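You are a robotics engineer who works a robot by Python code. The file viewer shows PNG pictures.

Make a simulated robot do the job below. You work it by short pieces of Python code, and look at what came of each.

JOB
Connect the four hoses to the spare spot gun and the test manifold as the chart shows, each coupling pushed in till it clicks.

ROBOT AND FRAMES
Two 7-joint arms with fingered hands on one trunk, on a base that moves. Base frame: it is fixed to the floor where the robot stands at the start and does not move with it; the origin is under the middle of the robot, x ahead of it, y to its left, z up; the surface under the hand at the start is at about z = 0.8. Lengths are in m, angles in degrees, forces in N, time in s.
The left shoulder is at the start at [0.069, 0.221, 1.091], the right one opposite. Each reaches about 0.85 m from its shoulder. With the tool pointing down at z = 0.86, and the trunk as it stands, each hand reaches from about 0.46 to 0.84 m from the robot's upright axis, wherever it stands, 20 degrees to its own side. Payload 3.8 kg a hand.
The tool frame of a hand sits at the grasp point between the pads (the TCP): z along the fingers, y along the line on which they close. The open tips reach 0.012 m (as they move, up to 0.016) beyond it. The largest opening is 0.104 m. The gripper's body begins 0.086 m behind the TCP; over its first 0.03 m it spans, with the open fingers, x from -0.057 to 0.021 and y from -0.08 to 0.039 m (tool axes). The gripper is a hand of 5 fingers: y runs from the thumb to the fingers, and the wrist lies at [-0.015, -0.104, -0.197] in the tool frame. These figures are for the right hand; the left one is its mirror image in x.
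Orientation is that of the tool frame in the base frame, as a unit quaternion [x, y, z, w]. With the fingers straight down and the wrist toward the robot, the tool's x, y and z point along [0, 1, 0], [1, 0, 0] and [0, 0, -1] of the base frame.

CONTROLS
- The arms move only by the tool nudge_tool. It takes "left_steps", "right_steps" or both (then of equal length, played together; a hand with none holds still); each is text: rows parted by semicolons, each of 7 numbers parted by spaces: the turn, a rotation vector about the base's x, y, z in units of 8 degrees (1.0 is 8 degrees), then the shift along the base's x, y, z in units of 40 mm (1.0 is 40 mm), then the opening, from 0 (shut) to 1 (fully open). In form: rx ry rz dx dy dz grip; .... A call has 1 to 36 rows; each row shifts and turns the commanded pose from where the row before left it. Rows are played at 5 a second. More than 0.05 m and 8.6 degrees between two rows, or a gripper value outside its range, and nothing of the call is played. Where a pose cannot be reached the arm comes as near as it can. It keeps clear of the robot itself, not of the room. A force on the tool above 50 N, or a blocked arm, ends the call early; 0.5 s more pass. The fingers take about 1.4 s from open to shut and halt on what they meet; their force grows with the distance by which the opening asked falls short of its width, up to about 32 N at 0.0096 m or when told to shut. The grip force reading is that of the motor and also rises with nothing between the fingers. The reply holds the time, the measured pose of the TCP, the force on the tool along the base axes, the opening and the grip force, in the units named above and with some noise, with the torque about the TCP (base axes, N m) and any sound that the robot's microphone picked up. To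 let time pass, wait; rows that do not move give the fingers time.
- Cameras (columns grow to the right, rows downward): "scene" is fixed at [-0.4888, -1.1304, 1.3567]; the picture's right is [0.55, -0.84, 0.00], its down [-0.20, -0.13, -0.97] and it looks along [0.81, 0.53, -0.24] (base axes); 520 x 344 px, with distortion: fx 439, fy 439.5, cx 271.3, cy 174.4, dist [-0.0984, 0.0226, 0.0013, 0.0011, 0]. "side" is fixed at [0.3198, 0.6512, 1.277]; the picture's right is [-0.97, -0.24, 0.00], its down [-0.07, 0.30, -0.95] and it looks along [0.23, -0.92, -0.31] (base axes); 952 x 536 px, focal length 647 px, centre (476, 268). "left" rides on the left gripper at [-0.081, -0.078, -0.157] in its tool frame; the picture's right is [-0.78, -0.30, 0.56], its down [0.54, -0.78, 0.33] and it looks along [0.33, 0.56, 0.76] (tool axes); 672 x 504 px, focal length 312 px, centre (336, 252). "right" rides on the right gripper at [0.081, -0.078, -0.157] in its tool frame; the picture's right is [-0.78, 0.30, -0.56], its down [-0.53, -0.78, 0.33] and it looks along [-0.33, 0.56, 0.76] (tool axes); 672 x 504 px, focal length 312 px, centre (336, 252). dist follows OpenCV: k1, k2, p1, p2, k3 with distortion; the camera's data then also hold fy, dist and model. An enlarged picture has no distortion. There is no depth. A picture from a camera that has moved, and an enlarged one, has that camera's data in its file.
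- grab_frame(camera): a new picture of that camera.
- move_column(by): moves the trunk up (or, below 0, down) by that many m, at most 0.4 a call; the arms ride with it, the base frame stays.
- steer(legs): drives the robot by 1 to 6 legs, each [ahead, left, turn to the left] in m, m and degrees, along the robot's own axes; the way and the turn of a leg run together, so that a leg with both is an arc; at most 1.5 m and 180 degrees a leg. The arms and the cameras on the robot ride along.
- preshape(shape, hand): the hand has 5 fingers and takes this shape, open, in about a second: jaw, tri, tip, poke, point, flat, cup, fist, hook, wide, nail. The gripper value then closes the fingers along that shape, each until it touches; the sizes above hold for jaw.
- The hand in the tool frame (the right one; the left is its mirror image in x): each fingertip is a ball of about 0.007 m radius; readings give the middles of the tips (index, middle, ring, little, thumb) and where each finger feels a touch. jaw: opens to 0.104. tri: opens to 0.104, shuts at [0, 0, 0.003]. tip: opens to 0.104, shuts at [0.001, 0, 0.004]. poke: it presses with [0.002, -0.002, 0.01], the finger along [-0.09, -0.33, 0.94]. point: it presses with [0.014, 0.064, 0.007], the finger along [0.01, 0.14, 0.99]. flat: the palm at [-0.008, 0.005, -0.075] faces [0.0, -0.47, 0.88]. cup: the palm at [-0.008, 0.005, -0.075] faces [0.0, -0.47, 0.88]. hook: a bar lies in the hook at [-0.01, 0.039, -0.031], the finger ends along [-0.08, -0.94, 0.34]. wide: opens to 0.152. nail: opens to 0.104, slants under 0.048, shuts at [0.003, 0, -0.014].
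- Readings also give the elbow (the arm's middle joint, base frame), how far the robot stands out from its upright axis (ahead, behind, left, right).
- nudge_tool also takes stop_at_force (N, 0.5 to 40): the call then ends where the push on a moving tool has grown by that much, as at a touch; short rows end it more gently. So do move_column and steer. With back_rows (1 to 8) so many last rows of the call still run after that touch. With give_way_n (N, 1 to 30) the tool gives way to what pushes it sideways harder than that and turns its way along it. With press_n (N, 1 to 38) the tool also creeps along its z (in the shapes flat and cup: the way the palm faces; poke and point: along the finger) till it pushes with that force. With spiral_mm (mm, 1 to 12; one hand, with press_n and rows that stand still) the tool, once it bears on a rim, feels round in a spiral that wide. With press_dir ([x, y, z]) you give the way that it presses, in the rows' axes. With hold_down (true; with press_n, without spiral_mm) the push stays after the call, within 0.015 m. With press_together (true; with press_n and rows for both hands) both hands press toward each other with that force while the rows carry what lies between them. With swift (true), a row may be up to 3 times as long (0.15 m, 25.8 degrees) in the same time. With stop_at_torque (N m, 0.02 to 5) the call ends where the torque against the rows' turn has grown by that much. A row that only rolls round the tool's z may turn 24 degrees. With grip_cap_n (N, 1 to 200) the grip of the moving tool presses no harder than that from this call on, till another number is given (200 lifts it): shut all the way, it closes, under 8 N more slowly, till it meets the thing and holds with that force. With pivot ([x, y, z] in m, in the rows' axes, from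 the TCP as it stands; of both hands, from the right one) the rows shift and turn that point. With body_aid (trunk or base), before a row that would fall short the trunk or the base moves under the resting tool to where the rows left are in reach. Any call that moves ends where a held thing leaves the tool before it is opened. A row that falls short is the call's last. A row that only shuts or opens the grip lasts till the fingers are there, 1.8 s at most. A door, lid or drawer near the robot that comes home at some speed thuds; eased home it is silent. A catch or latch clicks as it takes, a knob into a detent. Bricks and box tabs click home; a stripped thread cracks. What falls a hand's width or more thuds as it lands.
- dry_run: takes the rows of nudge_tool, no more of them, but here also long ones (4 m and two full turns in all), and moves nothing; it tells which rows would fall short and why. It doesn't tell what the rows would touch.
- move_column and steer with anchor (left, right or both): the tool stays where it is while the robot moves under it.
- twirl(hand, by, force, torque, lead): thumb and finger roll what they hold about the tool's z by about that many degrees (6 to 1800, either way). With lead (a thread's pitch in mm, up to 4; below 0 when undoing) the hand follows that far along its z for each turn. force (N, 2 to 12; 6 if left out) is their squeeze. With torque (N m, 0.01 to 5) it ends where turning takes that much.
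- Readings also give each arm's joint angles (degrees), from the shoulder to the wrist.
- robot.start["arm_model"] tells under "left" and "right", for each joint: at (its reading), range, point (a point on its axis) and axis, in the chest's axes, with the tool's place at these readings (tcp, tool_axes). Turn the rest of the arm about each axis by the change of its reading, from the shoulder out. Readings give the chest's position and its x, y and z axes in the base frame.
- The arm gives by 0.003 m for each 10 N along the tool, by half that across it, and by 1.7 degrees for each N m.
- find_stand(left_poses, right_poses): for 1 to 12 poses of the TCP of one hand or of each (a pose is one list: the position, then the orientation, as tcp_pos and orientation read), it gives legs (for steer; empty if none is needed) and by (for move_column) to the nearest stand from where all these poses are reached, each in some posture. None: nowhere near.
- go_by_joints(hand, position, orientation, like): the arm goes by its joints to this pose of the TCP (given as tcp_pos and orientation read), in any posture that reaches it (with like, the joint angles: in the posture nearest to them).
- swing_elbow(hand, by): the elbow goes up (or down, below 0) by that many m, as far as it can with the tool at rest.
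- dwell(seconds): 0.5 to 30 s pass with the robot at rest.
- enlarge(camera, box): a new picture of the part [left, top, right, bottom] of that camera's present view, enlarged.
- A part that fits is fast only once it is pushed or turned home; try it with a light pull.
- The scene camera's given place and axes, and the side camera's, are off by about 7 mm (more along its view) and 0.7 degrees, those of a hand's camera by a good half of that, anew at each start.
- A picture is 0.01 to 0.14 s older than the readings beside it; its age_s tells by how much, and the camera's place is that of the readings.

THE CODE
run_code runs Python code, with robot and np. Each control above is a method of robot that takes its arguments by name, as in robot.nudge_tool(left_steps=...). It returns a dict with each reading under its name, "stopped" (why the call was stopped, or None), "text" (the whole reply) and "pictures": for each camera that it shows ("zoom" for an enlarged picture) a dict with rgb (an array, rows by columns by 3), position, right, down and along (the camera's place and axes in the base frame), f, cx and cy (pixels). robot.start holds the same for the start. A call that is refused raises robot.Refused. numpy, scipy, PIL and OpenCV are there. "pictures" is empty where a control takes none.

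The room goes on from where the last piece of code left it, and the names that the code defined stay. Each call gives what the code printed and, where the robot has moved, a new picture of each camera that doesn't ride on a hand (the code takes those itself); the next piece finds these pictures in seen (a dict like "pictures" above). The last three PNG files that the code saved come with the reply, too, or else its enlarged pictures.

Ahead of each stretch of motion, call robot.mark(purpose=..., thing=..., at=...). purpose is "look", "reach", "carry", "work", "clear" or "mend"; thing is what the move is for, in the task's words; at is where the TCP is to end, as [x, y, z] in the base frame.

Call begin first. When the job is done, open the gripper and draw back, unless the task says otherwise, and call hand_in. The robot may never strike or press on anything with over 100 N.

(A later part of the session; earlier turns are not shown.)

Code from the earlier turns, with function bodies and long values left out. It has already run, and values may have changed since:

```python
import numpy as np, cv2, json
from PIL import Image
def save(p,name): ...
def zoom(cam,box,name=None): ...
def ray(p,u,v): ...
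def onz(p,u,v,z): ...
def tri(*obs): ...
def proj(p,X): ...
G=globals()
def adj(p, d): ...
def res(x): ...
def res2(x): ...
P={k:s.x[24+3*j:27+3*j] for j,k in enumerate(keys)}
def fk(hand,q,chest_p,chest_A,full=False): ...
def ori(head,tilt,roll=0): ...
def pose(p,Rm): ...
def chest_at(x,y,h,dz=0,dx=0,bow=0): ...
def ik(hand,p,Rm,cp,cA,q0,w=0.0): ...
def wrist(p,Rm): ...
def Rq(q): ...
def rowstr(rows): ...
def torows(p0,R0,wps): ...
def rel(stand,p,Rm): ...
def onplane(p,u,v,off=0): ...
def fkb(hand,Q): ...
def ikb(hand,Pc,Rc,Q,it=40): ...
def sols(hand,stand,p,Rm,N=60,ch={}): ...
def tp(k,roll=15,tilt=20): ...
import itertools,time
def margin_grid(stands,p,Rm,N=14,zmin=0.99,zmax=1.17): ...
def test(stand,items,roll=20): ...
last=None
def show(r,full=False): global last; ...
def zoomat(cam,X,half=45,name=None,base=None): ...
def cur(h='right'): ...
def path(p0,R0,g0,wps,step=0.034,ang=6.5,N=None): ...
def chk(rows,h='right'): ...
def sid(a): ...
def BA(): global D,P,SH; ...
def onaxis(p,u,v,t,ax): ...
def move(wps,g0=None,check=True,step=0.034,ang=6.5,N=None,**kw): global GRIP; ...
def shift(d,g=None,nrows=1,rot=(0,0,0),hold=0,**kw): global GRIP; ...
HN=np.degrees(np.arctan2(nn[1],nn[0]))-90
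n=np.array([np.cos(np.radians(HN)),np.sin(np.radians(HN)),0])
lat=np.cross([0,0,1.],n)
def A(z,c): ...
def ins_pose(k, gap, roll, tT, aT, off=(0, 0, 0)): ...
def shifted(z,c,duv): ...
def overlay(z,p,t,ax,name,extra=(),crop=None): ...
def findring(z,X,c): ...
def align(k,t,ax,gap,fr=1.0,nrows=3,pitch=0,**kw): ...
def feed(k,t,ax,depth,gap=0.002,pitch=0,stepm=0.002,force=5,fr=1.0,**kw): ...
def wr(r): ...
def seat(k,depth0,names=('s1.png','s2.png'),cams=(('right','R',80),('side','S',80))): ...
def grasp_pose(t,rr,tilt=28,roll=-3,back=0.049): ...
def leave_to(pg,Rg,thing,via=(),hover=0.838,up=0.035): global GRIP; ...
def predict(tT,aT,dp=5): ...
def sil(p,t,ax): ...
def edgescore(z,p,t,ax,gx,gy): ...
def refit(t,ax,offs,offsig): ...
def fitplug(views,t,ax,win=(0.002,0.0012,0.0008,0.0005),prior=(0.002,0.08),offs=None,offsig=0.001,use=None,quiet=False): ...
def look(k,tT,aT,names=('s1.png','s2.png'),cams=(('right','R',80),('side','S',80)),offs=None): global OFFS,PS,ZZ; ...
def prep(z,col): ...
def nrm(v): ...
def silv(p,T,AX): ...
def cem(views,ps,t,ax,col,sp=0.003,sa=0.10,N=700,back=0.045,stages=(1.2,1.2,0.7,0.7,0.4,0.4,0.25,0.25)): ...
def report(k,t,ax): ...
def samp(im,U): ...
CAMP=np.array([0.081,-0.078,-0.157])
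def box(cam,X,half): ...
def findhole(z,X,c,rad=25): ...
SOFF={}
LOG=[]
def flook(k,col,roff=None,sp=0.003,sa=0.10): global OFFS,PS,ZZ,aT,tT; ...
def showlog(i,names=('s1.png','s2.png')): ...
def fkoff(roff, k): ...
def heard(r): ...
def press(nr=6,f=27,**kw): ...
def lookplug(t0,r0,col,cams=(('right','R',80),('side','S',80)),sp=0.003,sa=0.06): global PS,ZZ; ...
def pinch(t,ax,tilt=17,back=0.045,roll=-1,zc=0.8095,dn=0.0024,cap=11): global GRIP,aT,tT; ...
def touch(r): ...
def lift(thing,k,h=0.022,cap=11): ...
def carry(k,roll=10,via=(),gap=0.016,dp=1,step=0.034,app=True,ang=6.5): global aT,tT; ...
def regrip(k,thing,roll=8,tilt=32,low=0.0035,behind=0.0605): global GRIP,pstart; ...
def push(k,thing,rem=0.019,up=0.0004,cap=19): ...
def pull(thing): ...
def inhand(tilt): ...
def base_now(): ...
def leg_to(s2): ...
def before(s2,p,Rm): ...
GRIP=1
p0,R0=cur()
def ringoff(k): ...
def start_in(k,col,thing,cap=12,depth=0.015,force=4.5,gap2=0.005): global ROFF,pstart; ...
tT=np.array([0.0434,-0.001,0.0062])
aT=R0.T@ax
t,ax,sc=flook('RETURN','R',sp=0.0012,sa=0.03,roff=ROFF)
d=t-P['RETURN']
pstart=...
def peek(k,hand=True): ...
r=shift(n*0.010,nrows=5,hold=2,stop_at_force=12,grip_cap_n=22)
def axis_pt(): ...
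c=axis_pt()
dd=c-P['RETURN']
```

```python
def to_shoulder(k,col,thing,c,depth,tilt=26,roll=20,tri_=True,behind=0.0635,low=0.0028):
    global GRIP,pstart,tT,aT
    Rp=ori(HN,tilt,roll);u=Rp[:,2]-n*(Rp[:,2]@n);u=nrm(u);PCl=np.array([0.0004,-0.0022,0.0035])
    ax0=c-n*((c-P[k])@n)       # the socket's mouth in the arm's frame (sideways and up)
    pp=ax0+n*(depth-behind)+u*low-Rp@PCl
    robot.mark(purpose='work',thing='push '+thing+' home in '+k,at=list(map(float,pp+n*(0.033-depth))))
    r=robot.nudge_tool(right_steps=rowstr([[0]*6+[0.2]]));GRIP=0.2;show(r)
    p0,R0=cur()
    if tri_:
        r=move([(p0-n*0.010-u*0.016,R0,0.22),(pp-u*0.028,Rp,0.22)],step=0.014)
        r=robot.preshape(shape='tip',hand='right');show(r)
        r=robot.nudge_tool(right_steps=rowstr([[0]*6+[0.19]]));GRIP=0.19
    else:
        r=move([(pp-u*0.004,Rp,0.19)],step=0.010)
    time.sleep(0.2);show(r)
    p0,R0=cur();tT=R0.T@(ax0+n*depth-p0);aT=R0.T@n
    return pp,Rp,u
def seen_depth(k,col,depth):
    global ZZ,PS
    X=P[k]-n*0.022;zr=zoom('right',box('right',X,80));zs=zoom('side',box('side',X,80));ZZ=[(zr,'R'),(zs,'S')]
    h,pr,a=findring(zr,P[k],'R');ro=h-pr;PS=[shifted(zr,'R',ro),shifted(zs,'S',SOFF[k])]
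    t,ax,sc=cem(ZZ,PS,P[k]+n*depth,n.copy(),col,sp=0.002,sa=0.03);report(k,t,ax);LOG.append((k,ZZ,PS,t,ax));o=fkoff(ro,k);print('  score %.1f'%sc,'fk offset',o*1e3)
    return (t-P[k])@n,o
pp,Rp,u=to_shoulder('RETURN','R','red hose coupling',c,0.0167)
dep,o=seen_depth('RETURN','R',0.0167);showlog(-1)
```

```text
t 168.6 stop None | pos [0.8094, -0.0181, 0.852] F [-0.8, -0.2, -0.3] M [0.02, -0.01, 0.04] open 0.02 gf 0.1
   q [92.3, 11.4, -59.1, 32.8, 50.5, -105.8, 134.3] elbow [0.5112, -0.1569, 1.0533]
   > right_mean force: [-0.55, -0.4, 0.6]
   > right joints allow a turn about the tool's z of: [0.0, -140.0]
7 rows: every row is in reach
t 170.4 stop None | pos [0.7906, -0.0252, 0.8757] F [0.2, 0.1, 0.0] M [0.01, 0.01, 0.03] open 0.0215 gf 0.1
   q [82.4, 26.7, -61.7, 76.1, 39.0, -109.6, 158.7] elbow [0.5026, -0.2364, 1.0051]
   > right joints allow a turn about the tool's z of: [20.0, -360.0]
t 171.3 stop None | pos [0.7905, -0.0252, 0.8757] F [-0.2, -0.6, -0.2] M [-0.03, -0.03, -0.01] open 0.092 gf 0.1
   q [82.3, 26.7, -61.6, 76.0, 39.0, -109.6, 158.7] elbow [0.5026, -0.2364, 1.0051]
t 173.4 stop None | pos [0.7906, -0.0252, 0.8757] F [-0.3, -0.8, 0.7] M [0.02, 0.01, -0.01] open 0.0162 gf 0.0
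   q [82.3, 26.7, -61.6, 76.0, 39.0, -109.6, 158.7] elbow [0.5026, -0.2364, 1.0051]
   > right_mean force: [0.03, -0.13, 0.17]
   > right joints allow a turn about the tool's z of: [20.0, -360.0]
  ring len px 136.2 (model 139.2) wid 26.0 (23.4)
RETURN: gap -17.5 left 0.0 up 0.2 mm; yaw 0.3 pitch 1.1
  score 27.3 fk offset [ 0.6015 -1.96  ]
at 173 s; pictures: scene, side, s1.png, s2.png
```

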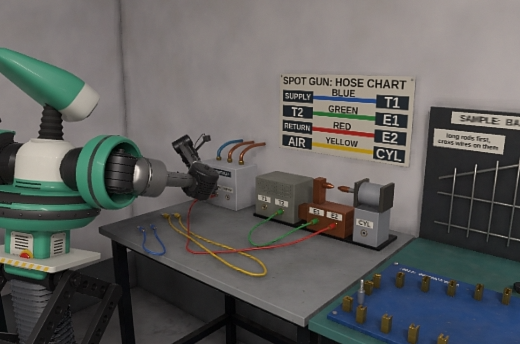

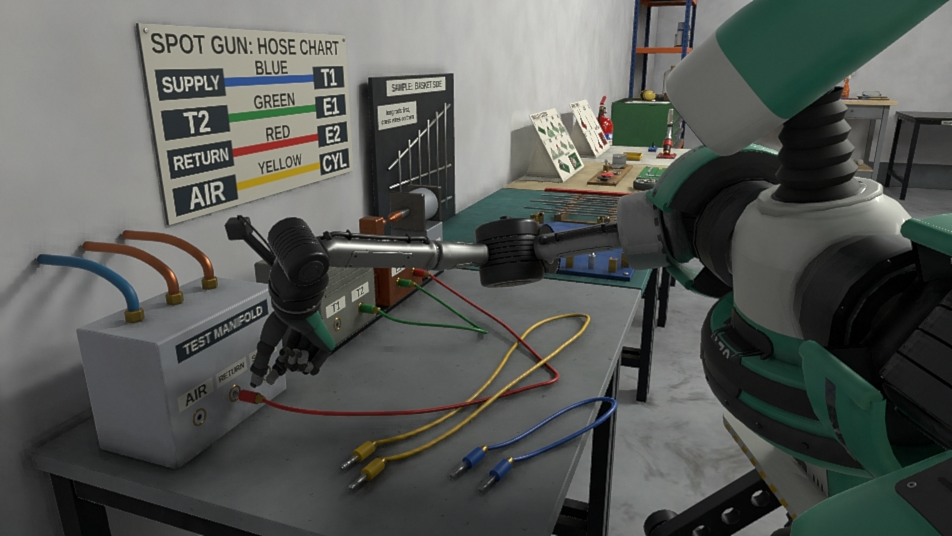

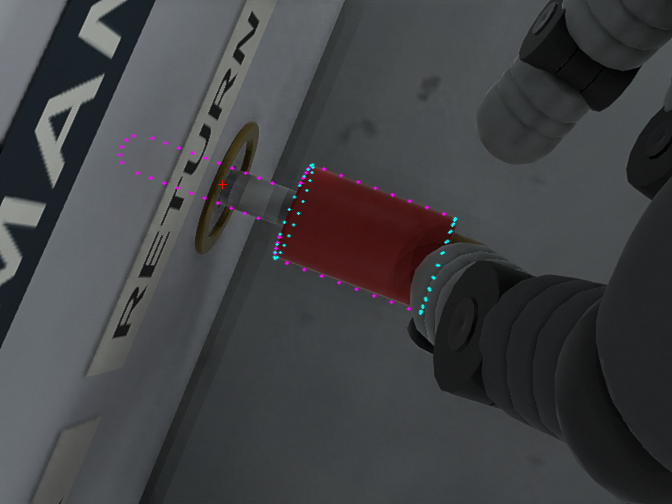

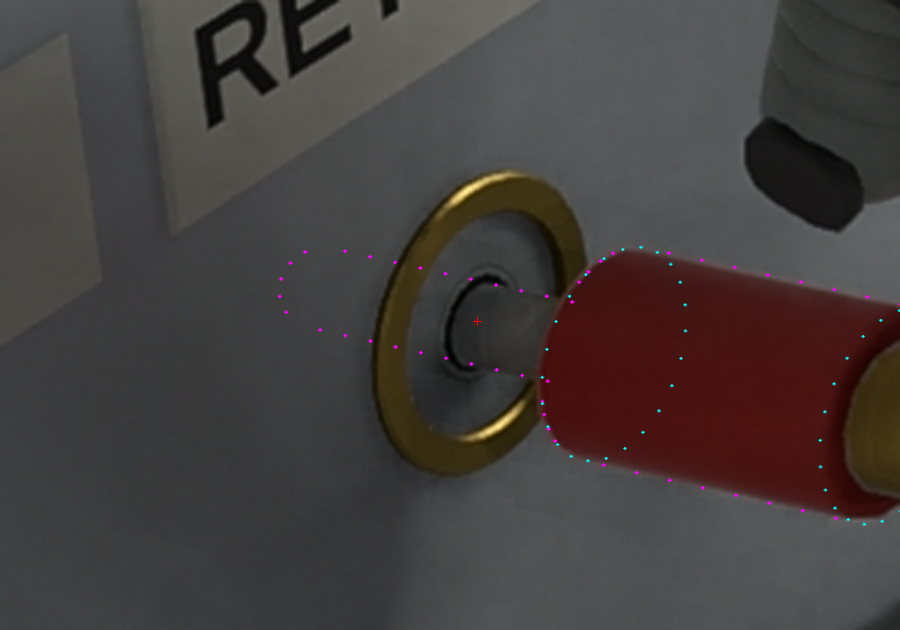

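```python
def neck(k,c,dep,o,Rp,u,behind=0.063,low=0.0028):
    global GRIP,pstart
    PCl=np.array([0.0004,-0.0024,0.0035]);ax0=P[k]+lat*(0.5*((c-P[k])@lat)+0.5*o[1]+0.0002)+n*o[0];ax0[2]=0.5*c[2]+0.5*0.8498
    pp=ax0+n*(dep-behind)+u*low-Rp@PCl
    p0,R0=cur();rows=path(p0,R0,0.19,[(pp,Rp,0.18)],step=0.011)
    r=robot.nudge_tool(right_steps=rowstr(rows+[[0]*7]*2),grip_cap_n=12);GRIP=0;show(r);pstart=cur()[0];wr(r)
    tc=touch(r);ok=tc[0] is not None and tc[4] is not None and tc[0][1]-tc[4][1]<0.0135;print('on the neck:',ok);return ok
if neck('RETURN',c,dep,o,Rp,u):
    ok=push('RETURN','red hose coupling',rem=0.03-dep);print(ok)
a,b=peek('RETURN')
```

```text
t 176.0 stop None | pos [0.7861, -0.0149, 0.8511] F [-5.1, 0.5, -0.1] M [0.02, 0.07, -0.1] open 0.0007 gf 11.8
   q [80.9, 25.7, -63.6, 75.0, 39.0, -107.3, 160.7] elbow [0.5023, -0.2278, 0.9982]
   > right_mean force: [-2.59, 1.14, -0.03]
   > right_touch: [[0.0075, 0.0041, 0.0053], -, -, -, [0.0025, -0.0074, 0.0025]]
   > right joints allow a turn about the tool's z of: [30.0, -360.0]
   F n/lat/z [-2.7  0.9 -0. ] M n/lat/z [ 0.01  0.07 -0.1 ] adv 0.0000 [0.007, 0.0089, 0.0046] [0.0011, -0.0111, 0.0041]
on the neck: True
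t 178.4 stop None | pos [0.7934, -0.0167, 0.8489] F [-27.0, 3.9, 0.4] M [0.04, 0.21, -0.21] open 0.0007 gf 18.8
   q [81.9, 24.0, -63.5, 70.6, 38.9, -106.1, 158.4] elbow [0.5029, -0.2238, 1.003]
   > right_mean force: [-22.44, 3.07, 0.08]
   > right_still pressing with: 27
   > right_touch: [[0.0026, 0.0071, 0.0045], -, -, -, [-0.0033, -0.0053, 0.002]]
   > right joints allow a turn about the tool's z of: [60.0, -360.0]
   F n/lat/z [-22.6   0.6   0.1] M n/lat/z [ 0.02  0.21 -0.21] adv 0.0075 [0.001, 0.0091, 0.005] [-0.005, -0.0085, 0.0016]
t 179.6 stop None | pos [0.7951, -0.0146, 0.8506] F [-25.1, 2.3, 0.2] M [0.02, 0.16, -0.21] open 0.0007 gf 18.3
   q [82.0, 23.8, -63.5, 70.2, 38.9, -106.1, 158.3] elbow [0.502, -0.2217, 1.0033]
   > right_mean force: [-26.4, 3.47, 0.0]
   > right_still pressing with: 27
   > right_touch: [[0.0016, 0.0074, 0.0053], -, -, -, [-0.0027, -0.0035, 0.0013]]
   > right joints allow a turn about the tool's z of: [60.0, -360.0]
   F n/lat/z [-26.6   0.6   0. ] M n/lat/z [ 0.    0.16 -0.21] adv 0.0089 [0.001, 0.0091, 0.005] [-0.005, -0.0085, 0.0016]
t 180.9 stop None | pos [0.7982, -0.0148, 0.8496] F [-22.3, 4.8, -0.3] M [0.05, 0.15, -0.19] open 0.0007 gf 18.7
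   q [82.1, 23.8, -63.5, 69.8, 38.7, -105.7, 158.1] elbow [0.5046, -0.2218, 1.004]
   > right_mean force: [-23.6, 3.48, -0.06]
   > right_still pressing with: 27
   > right_touch: [[0.0024, 0.0072, 0.0041], -, -, -, [-0.0024, -0.0049, 0.0026]]
   > right joints allow a turn about the tool's z of: [60.0, -360.0]
   F n/lat/z [-23.8   0.9  -0.1] M n/lat/z [ 0.03  0.15 -0.19] adv 0.0120 [0.001, 0.0091, 0.005] [-0.005, -0.0085, 0.0016]
t 182.1 stop None | pos [0.8025, -0.0141, 0.8505] F [-21.5, 3.5, -0.3] M [0.02, 0.18, -0.19] open 0.0006 gf 19.0
   q [82.4, 23.3, -63.5, 68.5, 38.6, -105.2, 157.5] elbow [0.5045, -0.2211, 1.008]
   > right_mean force: [-21.8, 4.15, 0.13]
   > right_still pressing with: 27
   > right_touch: [[0.0015, 0.0072, 0.0053], -, -, -, [-0.0032, -0.005, 0.0025]]
   > right joints allow a turn about the tool's z of: [50.0, -360.0]
   F n/lat/z [-22.1   1.8   0.1] M n/lat/z [ 0.    0.18 -0.19] adv 0.0162 [0.001, 0.0091, 0.005] [-0.005, -0.0085, 0.0016]
t 182.8 stop None | pos [0.8021, -0.0142, 0.8503] F [-14.3, 3.6, 0.2] M [-0.03, 0.13, -0.16] open 0.0006 gf 19.0
   q [82.1, 23.6, -63.4, 69.4, 38.3, -105.4, 157.9] elbow [0.5027, -0.2191, 1.0003]
   > right_touch: [[0.0026, 0.0065, 0.0048], -, -, -, [-0.003, -0.0051, 0.0023]]
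   > right joints allow a turn about the tool's z of: [60.0, -360.0]
False
at 183 s; pictures: scene, side, s1.png, s2.png
```

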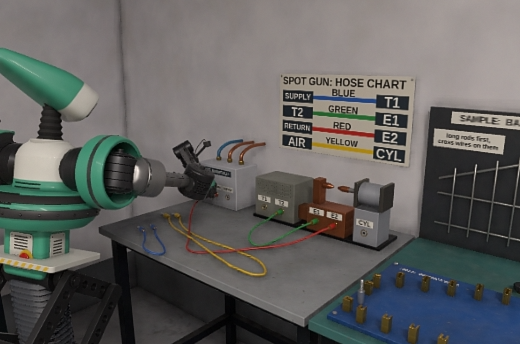

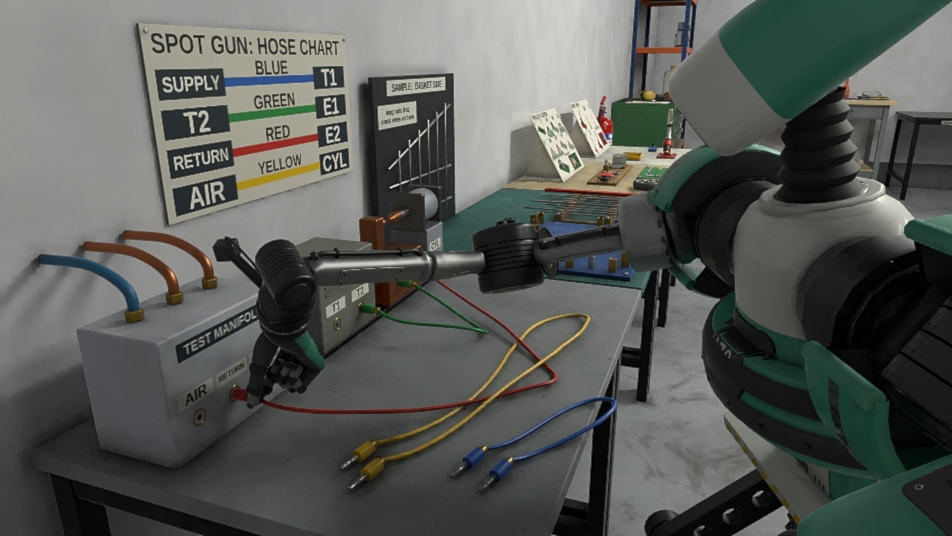

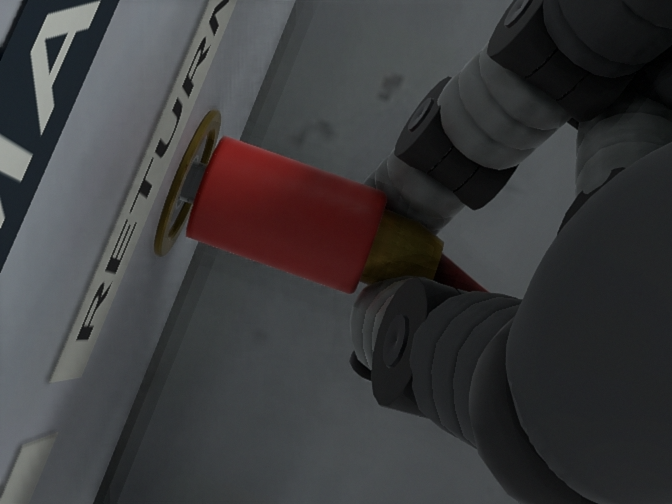

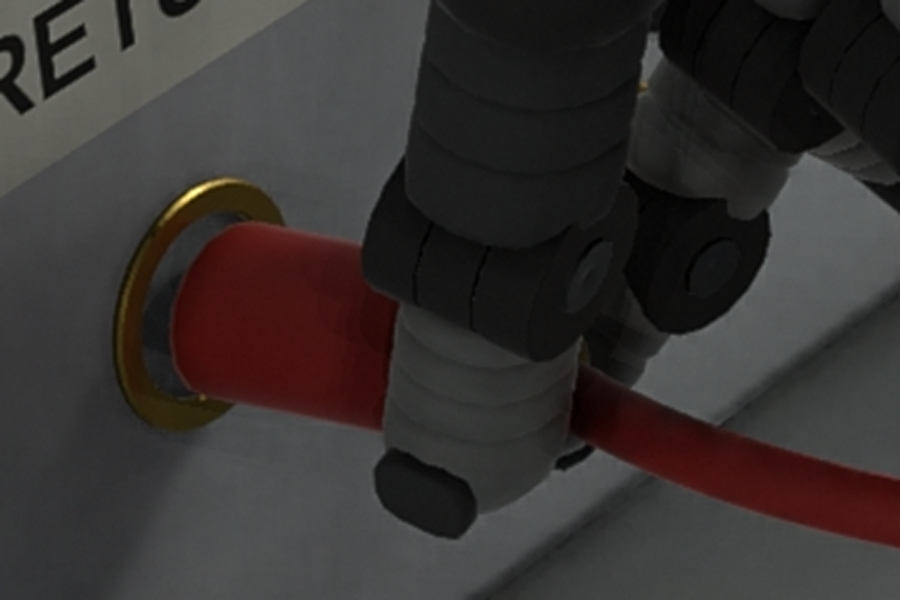

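```python
for i in range(3):
    r=press(7,f=31,hold_down=True)
    if heard(r) or touch(r)[0] is None: break
if heard(r): pull('red coupling in RETURN')
a,b=peek('RETURN')
```

```text
t 184.5 stop None | pos [0.8056, -0.0154, 0.8495] F [-29.7, 3.4, 1.0] M [-0.01, 0.19, -0.24] open 0.0006 gf 18.8
   q [82.7, 22.5, -63.3, 66.6, 38.2, -104.8, 156.7] elbow [0.5048, -0.2159, 1.0048]
   > right_mean force: [-23.74, 3.67, -0.03]
   > right_still pressing with: 31
   > right_touch: [[0.002, 0.0075, 0.0052], -, -, -, [-0.0029, -0.0043, 0.0005]]
   > right joints allow a turn about the tool's z of: [50.0, -360.0]
   > heard: snap
   F n/lat/z [-24.    1.1  -0. ] M n/lat/z [-0.03  0.19 -0.24] adv 0.0194 [0.001, 0.0091, 0.005] [-0.0057, -0.0086, 0.0022]
t 185.9 stop None | pos [0.8015, -0.0146, 0.8483] F [6.1, 4.6, -0.9] M [0.02, 0.06, -0.03] open 0.0005 gf 19.3
   q [81.4, 24.1, -62.8, 71.0, 37.5, -105.7, 158.7] elbow [0.5016, -0.2198, 1.0016]
   > right_mean force: [-3.62, 3.29, -0.04]
   > right_touch: [[0.0026, 0.0053, 0.0032], -, -, -, [0.0, -0.0052, 0.0026]]
   > right joints allow a turn about the tool's z of: [40.0, -360.0]
   F n/lat/z [-4.   2.9 -0. ] M n/lat/z [ 0.01  0.06 -0.03] adv 0.0153 [0.0021, 0.0074, 0.0056] [-0.0022, -0.0087, 0.0028]
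at 186 s; pictures: scene, side, s1.png, s2.png
```

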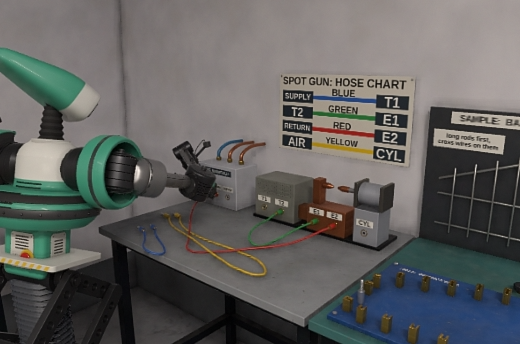

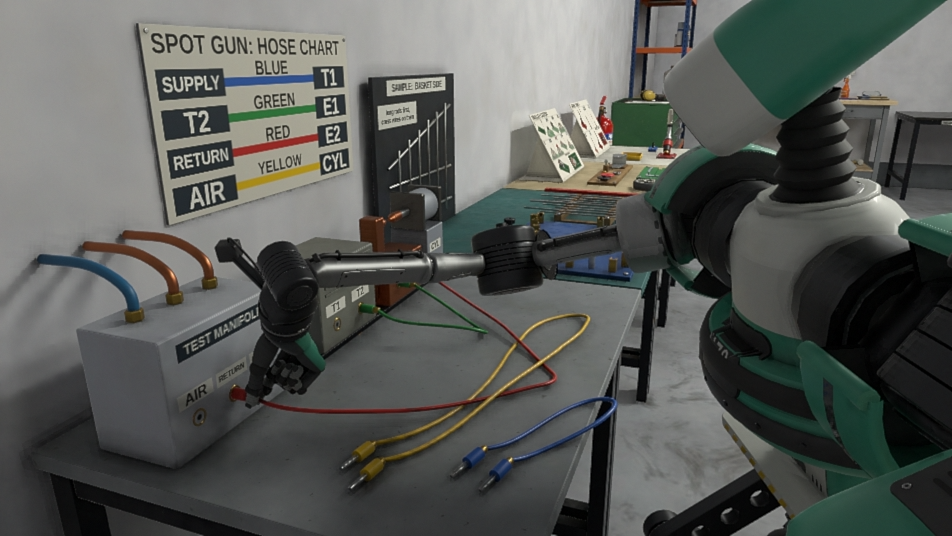

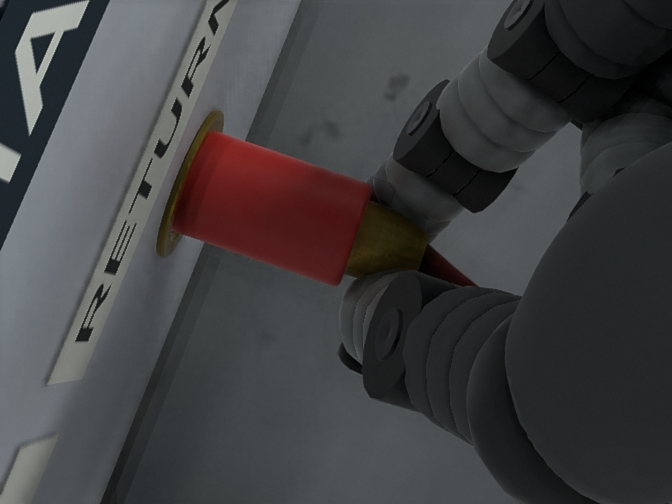

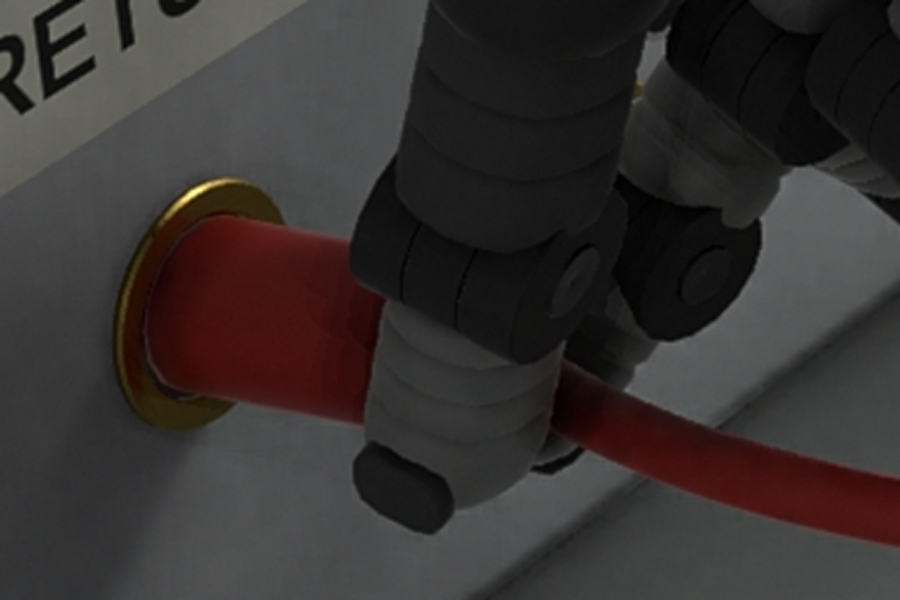

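```python
Z4=zoom('side',[300,415,460,505],'s1.png');Z3=zoom('scene',[145,195,235,255],'s2.png');Z2=zoom('side',[380,290,660,448],'s3.png')
```

```text
at 186 s; pictures: s1.png, s2.png, s3.png
```

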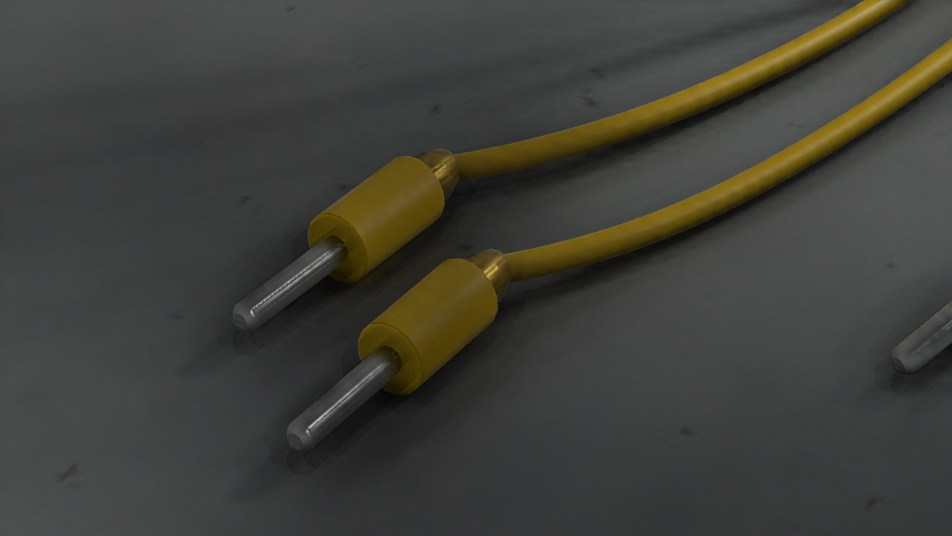

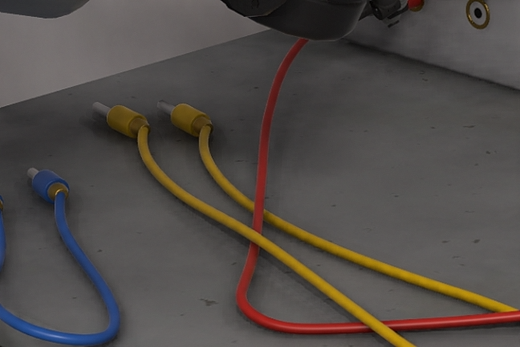

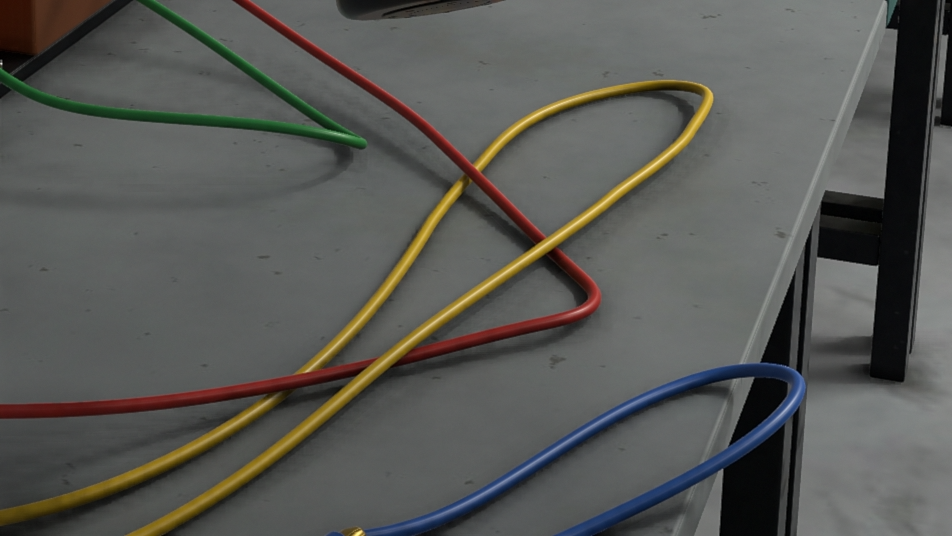

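```python
YY={}
for nm,(a1,a2),(b1,b2) in [('Y1',((241,319),(158,105)),((452,168),(207,126))),('Y2',((296,438),(94,105)),((506,268),(144,128)))]:
    t0,e=tri((A(Z4,'S'),*a1),(A(Z3,'C'),*a2));r0,e2=tri((A(Z4,'S'),*b1),(A(Z3,'C'),*b2));YY[nm]=(t0,r0);ax=nrm(t0-r0);print(nm,t0,e,r0,e2,np.linalg.norm(t0-r0),np.degrees(np.arctan2(ax[1],ax[0])))
c1=YY['Y1'][0]-nrm(YY['Y1'][0]-YY['Y1'][1])*0.043;c2=YY['Y2'][0]-nrm(YY['Y2'][0]-YY['Y2'][1])*0.043;print('spacing',np.cross(ax,c2-c1)[2],(c2-c1)@ax)
stands=[(x,y,h) for x in (0.10,0.115,0.13) for y in (-0.02,0,0.02,0.04) for h in (8,12,16,20)]
PO={}
for pl in ['Y1','Y2']:
    pg,Rg=grasp_pose(*YY[pl],tilt=3);PO[pl]=(pg+[0,0,0.03],Rg)
for k,ro in [('AIR',22),('CYL',5)]:
    PO[k+'a']=(P[k]-n*0.024,ori(HN-4,3,ro));PO[k+'c']=(P[k]-n*0.087,ori(HN,3,ro));PO[k+'b']=(P[k]-n*0.05,ori(HN,26,ro))
MG={k:margin_grid(stands,*v) for k,v in PO.items()}
ks=list(PO);T=np.array([MG[k] for k in ks]).T
print(' '*20,' '.join('%5s'%k for k in ks))
for i in np.argsort(-np.minimum(T,16).sum(1))[:10]: print('%-20s'%str(stands[i]),' '.join('%5d'%v for v in T[i]))
```

```text
Y1 [0.6507 0.0516 0.8076] [0.0014, 0.0014] [ 0.632  -0.0102  0.8086] [0.0006, 0.0006] 0.06457568942371521 73.16324798960166
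Y2 [0.6237 0.0843 0.8084] [0.0008, 0.0008] [0.6067 0.0213 0.8085] [0.0004, 0.0004] 0.06527700093668595 74.92938910679288
spacing 0.033220098968288404 0.024596258919479655
                        Y1    Y2  AIRa  AIRc  AIRb  CYLa  CYLc  CYLb
(0.13, 0, 12)           22    22    14    17     6    19    36    52
(0.115, -0.02, 20)      20    20    23    14     5    32    45    42
(0.13, -0.02, 16)       21    22    23    14     5    38    42    45
(0.13, 0, 16)           18    18    24    14     3    27    42    46
(0.115, 0, 20)          18    17    25    14     3    14    46    43
(0.13, -0.02, 20)       18    18    23    11     1    38    42    39
(0.13, 0, 20)           15    15    22    11     1    31    44    40
(0.13, -0.02, 8)        28    29    -1    21    10    26    34    53
(0.115, -0.02, 12)      27    27    -1    21     9    19    35    54
(0.1, 0.04, 16)         19    18    24    20     8    -1    33    51
at 186 s; pictures: none, as the robot has not moved
```

```python
S3=(0.125,-0.015,16)
t0,r0=YY['Y1']
pg,Rg=grasp_pose(t0,r0,tilt=2.5,back=0.043,roll=-1)
pb,Rb=before(S3,pg*[1,1,0]+[0,0,0.875],Rg);print(pb,leg_to(S3))
p0,R0=cur();u=nrm(R0[:,2]-n*(R0[:,2]@n))
rr=path(p0,R0,0.22,[(p0-n*0.018-u*0.035,R0,0.3),(pb,Rb,0.8)],step=0.03)
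if chk(rr):
    robot.mark(purpose='clear',thing='red coupling in RETURN',at=list(map(float,p0-n*0.018-u*0.035)))
    r=robot.nudge_tool(right_steps=rowstr([[0]*6+[0.22]]));show(r)
    robot.mark(purpose='reach',thing='yellow hose coupling',at=list(map(float,pg)))
    r=robot.nudge_tool(right_steps=rowstr(rr));show(r)
    r=robot.preshape(shape='tri',hand='right');GRIP=1
    r=robot.steer(legs=[leg_to(S3)]);show(r);print(base_now())
    p0,R0=cur();rows=path(p0,R0,0.3,[(pg*[1,1,0]+[0,0,0.838],Rg,0.24)],N=6)
    r=robot.nudge_tool(right_steps=rowstr(rows+[[0]*6+[0.24]]));GRIP=0.24;show(r);time.sleep(0.2);print(r['right_fingertips'])
    t,ax=lookplug(t0,r0,'Y')
```

```text
[0.6052 0.0167 0.875 ] [0.030878941298003264, -0.014918813100058197, -0.10000000000000142]
16 rows: every row is in reach
t 188.3 stop None | pos [0.8025, -0.0159, 0.8495] F [0.1, 0.3, -0.1] M [0.0, -0.01, 0.02] open 0.0254 gf 0.1
   q [81.5, 23.7, -62.8, 70.3, 37.4, -105.5, 158.4] elbow [0.5037, -0.2203, 1.0027]
   > right_mean force: [1.05, 0.71, -0.13]
   > right joints allow a turn about the tool's z of: [40.0, -360.0]
t 191.9 stop None | pos [0.6032, 0.0134, 0.8767] F [0.7, 0.5, 0.2] M [-0.04, -0.01, -0.01] open 0.0829 gf 0.1
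   q [86.3, 41.2, -76.9, 122.4, 43.1, -108.3, 103.8] elbow [0.4905, -0.3027, 1.0283]
   > right joints allow a turn about the tool's z of: [70.0, -260.0]
t 194.2 stop None | pos [0.6376, 0.0069, 0.8765] F [0.7, 0.5, 0.0] M [0.0, -0.01, 0.01] open 0.1019 gf 0.1
   q [86.2, 41.3, -76.8, 122.4, 43.1, -108.3, 103.9] elbow [0.5257, -0.3099, 1.0272]
[ 0.1255 -0.0145 15.9   ]
t 196.1 stop None | pos [0.6369, 0.0106, 0.8374] F [0.6, -0.2, 0.2] M [0.0, 0.01, -0.03] open 0.0245 gf 0.0
   q [82.6, 40.7, -79.7, 120.7, 38.3, -104.9, 105.1] elbow [0.5199, -0.3072, 1.008]
   > right joints allow a turn about the tool's z of: [70.0, -260.0]
[[0.0081, 0.0167, 0.003], [-0.0088, 0.0165, 0.0025], [-0.0255, -0.0069, -0.0554], [-0.0371, -0.0093, -0.0612], [-0.0003, -0.0161, 0.0027]]
fit: n 95 inl 93 tip [0.6524 0.0502 0.8062] head 74.2 pitch 1.0 off mm [-0.5807 -0.6106]
at 196 s; pictures: scene, side, s1.png, s2.png
```

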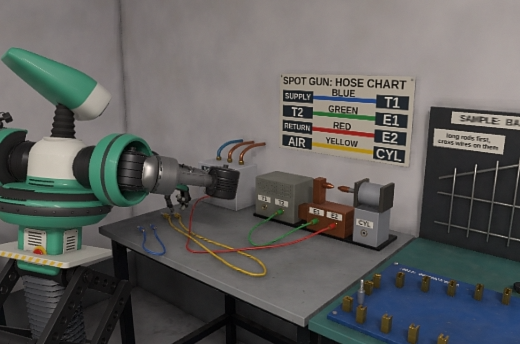

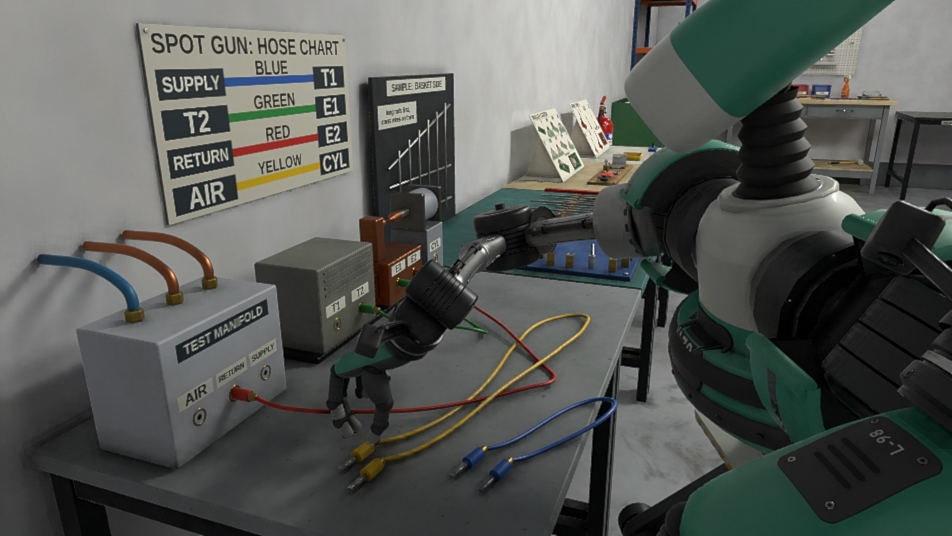

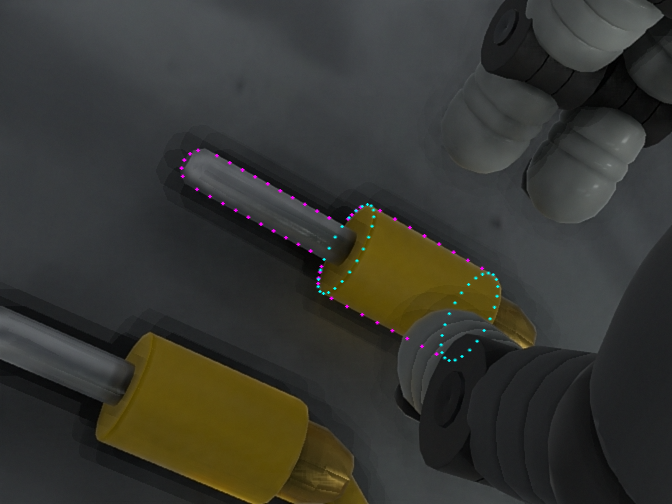

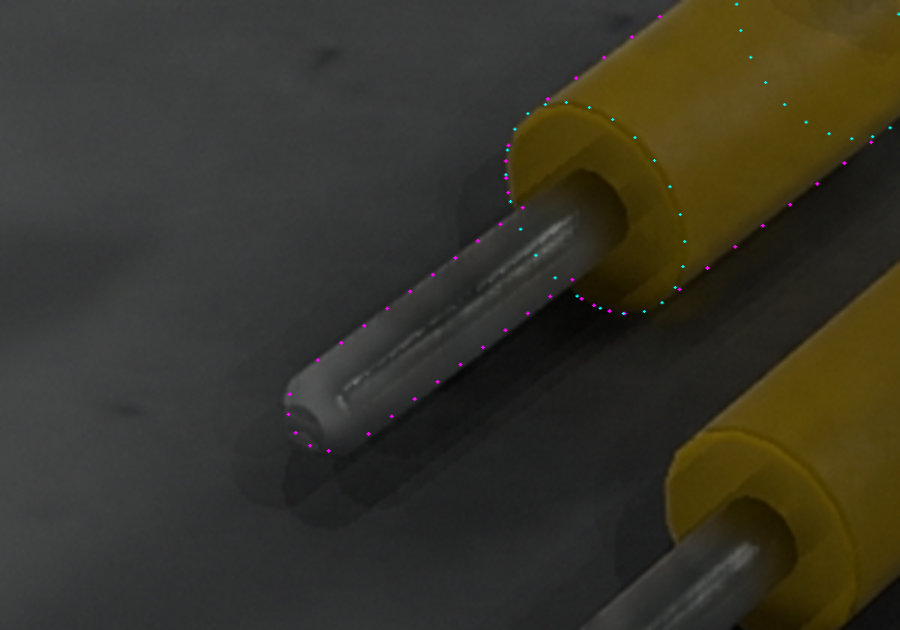

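```python
r=pinch(t,ax,tilt=2.5,back=0.043,cap=12,dn=0.0022,roll=-1)
if r is not None:
    print(r['right_fingertips'][1]);p0,R0=cur()
    t,ax=lookplug(p0+R0@tT,p0+R0@(tT-aT*0.065),'Y');print(R0.T@(t-p0),R0.T@ax,tT,aT)
```

```text
grasp [0.6403 0.0105 0.8133]
t 198.7 stop stopped in row 10 (right hand): the force on the tool changed by as much as was asked; the commanded pose now lies on the row's line, as far along as the tool got | pos [0.6404, 0.0088, 0.8121] F [1.4, 0.2, 0.3] M [0.01, 0.04, -0.02] open 0.0245 gf 0.2
   q [80.1, 41.3, -81.4, 119.5, 35.3, -101.2, 104.0] elbow [0.5169, -0.3143, 1.0022]
   > right_touch: [-, -, -, -, [0.0024, -0.0232, 0.0122]]
   > right joints allow a turn about the tool's z of: [70.0, -260.0]
   > stopped in row 10 (right hand): the force on the tool changed by as much as was asked; the commanded pose now lies on the row's line, as far along as the tool got
t 200.0 stop None | pos [0.6403, 0.0093, 0.812] F [-0.4, 0.0, 3.5] M [0.06, 0.07, -0.01] open 0.0109 gf 11.8
   q [80.0, 41.3, -81.3, 119.4, 35.4, -101.1, 103.9] elbow [0.5169, -0.3143, 1.0022]
   > right_mean force: [-1.52, -0.01, 5.37]
   > right_touch: [[0.0091, 0.0043, 0.0041], [-0.0092, 0.0044, 0.0039], -, -, [0.0011, -0.0144, 0.0074]]
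   > right joints allow a turn about the tool's z of: [70.0, -260.0]
[0.009, 0.0096, 0.0045] [-0.0007, -0.017, 0.003]
tip heights [np.float64(0.8080193774108818), np.float64(0.8087290524577861)]
[-0.009, 0.0102, 0.0041]
fit: n 89 inl 82 tip [0.6488 0.0525 0.8065] head 76.0 pitch 0.2 off mm [-0.4087 -0.4159]
[ 0.0437 -0.0032  0.0073] [ 0.999  -0.0214  0.0383] [ 0.0442 -0.0009  0.0036] [0.9997 0.0098 0.0241]
at 200 s; pictures: scene, side, s1.png, s2.png
```

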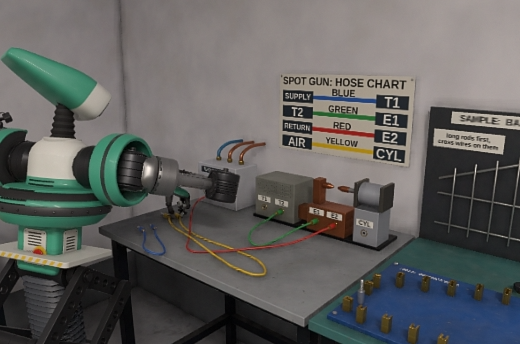

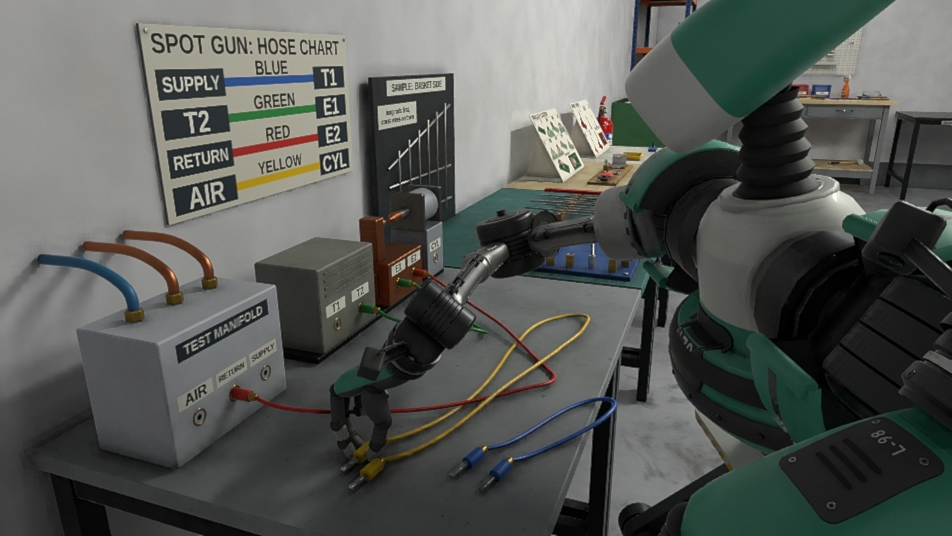

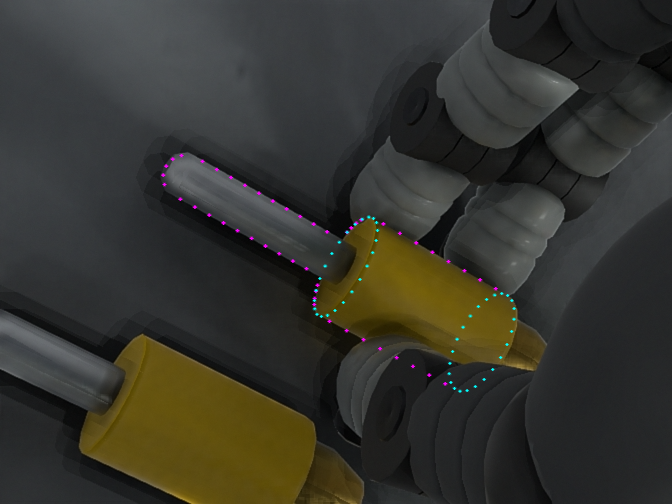

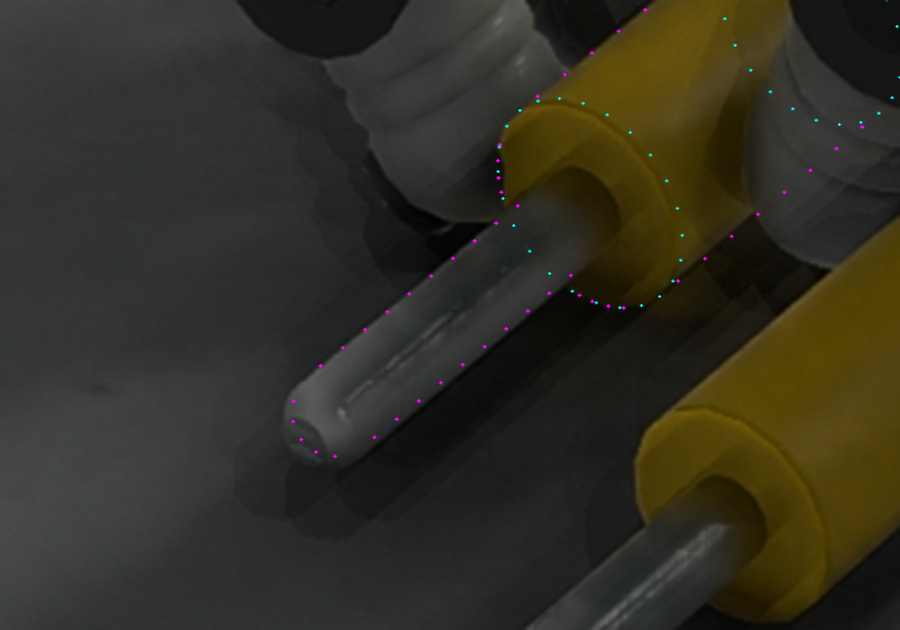

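```python
def approach(k,col,gap2=0.004,cap=15):
    global ROFF
    time.sleep(0.2);ROFF=ringoff(k);t,ax,sc=flook(k,col,sa=0.10,roff=ROFF)
    if sc<18 or np.abs(ROFF).max()>35: print('poor fit');return None
    nr=max(3,int(np.degrees(np.arccos(ax@n))/4)+1,int((P[k]-t)@n/0.010)+1)
    r=align(k,t,ax,gap2,nrows=nr,pitch=0,hold=2,grip_cap_n=cap)
    if r['stopped']: return None
    time.sleep(0.3);t,ax,sc=flook(k,col,sp=0.0012,sa=0.03,roff=ROFF);return t,ax,sc
def enter(k,t,ax,thing,deep=True):
    global pstart
    d=t-P[k];pstart=cur()[0];robot.mark(purpose='work',thing='push '+thing+' into '+k,at=list(map(float,pstart+n*0.021)))
    r=feed(k,t,ax,0.015,gap=0.002,force=4.5,pitch=0,stepm=0.003,fr=0.7);wr(r);dep=(cur()[0]-pstart)@n+d@n;print('expected depth %.1f mm'%(dep*1e3))
    if dep>0.008 and deep:
        r=shift(n*(0.0205-dep),nrows=4,hold=1,stop_at_force=12,grip_cap_n=22);wr(r);dep=(cur()[0]-pstart)@n+d@n-0.0012;print('depth about %.1f'%(dep*1e3))
    return dep
tT=np.array([0.0437,-0.002,0.0055]);aT=nrm(np.array([0.999,-0.03,0.04]))
res=None
if lift('yellow hose coupling','AIR',cap=14,h=0.024):
    r=carry('AIR',roll=22,dp=0,gap=0.043,app=False,via=[(0.69,0.04,0.853,0.45)],ang=6)
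    if not r['stopped']:
        res=approach('AIR','Y')
showlog(-2,('s1.png','s2.png'));showlog(-1,('s5.png','s3.png'))
```

```text
t 201.2 stop None | pos [0.6403, 0.0101, 0.8357] F [1.2, -0.5, 0.1] M [0.0, 0.01, 0.04] open 0.0083 gf 14.0
   q [81.5, 41.1, -79.1, 120.4, 37.5, -103.6, 102.9] elbow [0.5222, -0.313, 1.0064]
   > right_touch: [[0.0084, 0.0054, 0.0038], [-0.0082, 0.0052, 0.004], -, -, [-0.0016, -0.0104, 0.002]]
   > right joints allow a turn about the tool's z of: [70.0, -260.0]
[0.0096, 0.0085, 0.0039] [-0.0016, -0.0165, 0.0028]
contact below tip centres by -0.4 mm
17 rows: every row is in reach
t 205.0 stop None | pos [0.756, 0.053, 0.8507] F [-0.5, -1.2, -0.8] M [-0.01, -0.01, 0.0] open 0.0078 gf 14.2
   q [92.8, 17.2, -76.0, 61.9, 69.4, -108.5, 156.1] elbow [0.5478, -0.1886, 1.049]
   > right_touch: [[0.0077, 0.0038, 0.0042], [-0.0078, 0.0053, 0.0047], -, -, [0.0, -0.0109, 0.0027]]
   > right joints allow a turn about the tool's z of: [30.0, -140.0]
[0.0081, 0.0094, 0.0045] [0.0008, -0.0159, 0.0029]
  ring len px 176.9 (model 179.6) wid 15.3 (6.9)
  roff [-4.3749 -4.0562] score 29.3 AIR: gap 42.3 left 2.9 up -2.0 mm; yaw 4.0 pitch 0.5
shift [37.7073 -3.8427  2.4365] rot [ 0.0542  0.5002 -4.0387]
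t 207.7 stop None | pos [0.7947, 0.0461, 0.8529] F [0.5, 0.2, 0.0] M [-0.01, -0.04, 0.07] open 0.0083 gf 14.8
   q [95.2, 10.8, -76.0, 45.1, 67.7, -106.4, 150.3] elbow [0.5444, -0.1571, 1.0597]
   > right_mean force: [-0.23, -0.29, -0.35]
   > right_touch: [[0.0084, 0.0039, 0.0046], [-0.0103, 0.0056, 0.0027], -, -, [-0.0004, -0.0116, 0.003]]
   > right joints allow a turn about the tool's z of: [20.0, -140.0]
  roff [-4.3749 -4.0562] score 12.9 AIR: gap 2.9 left -1.3 up 0.2 mm; yaw 0.9 pitch 1.0
at 208 s; pictures: scene, side, s2.png, s5.png, s3.png
```

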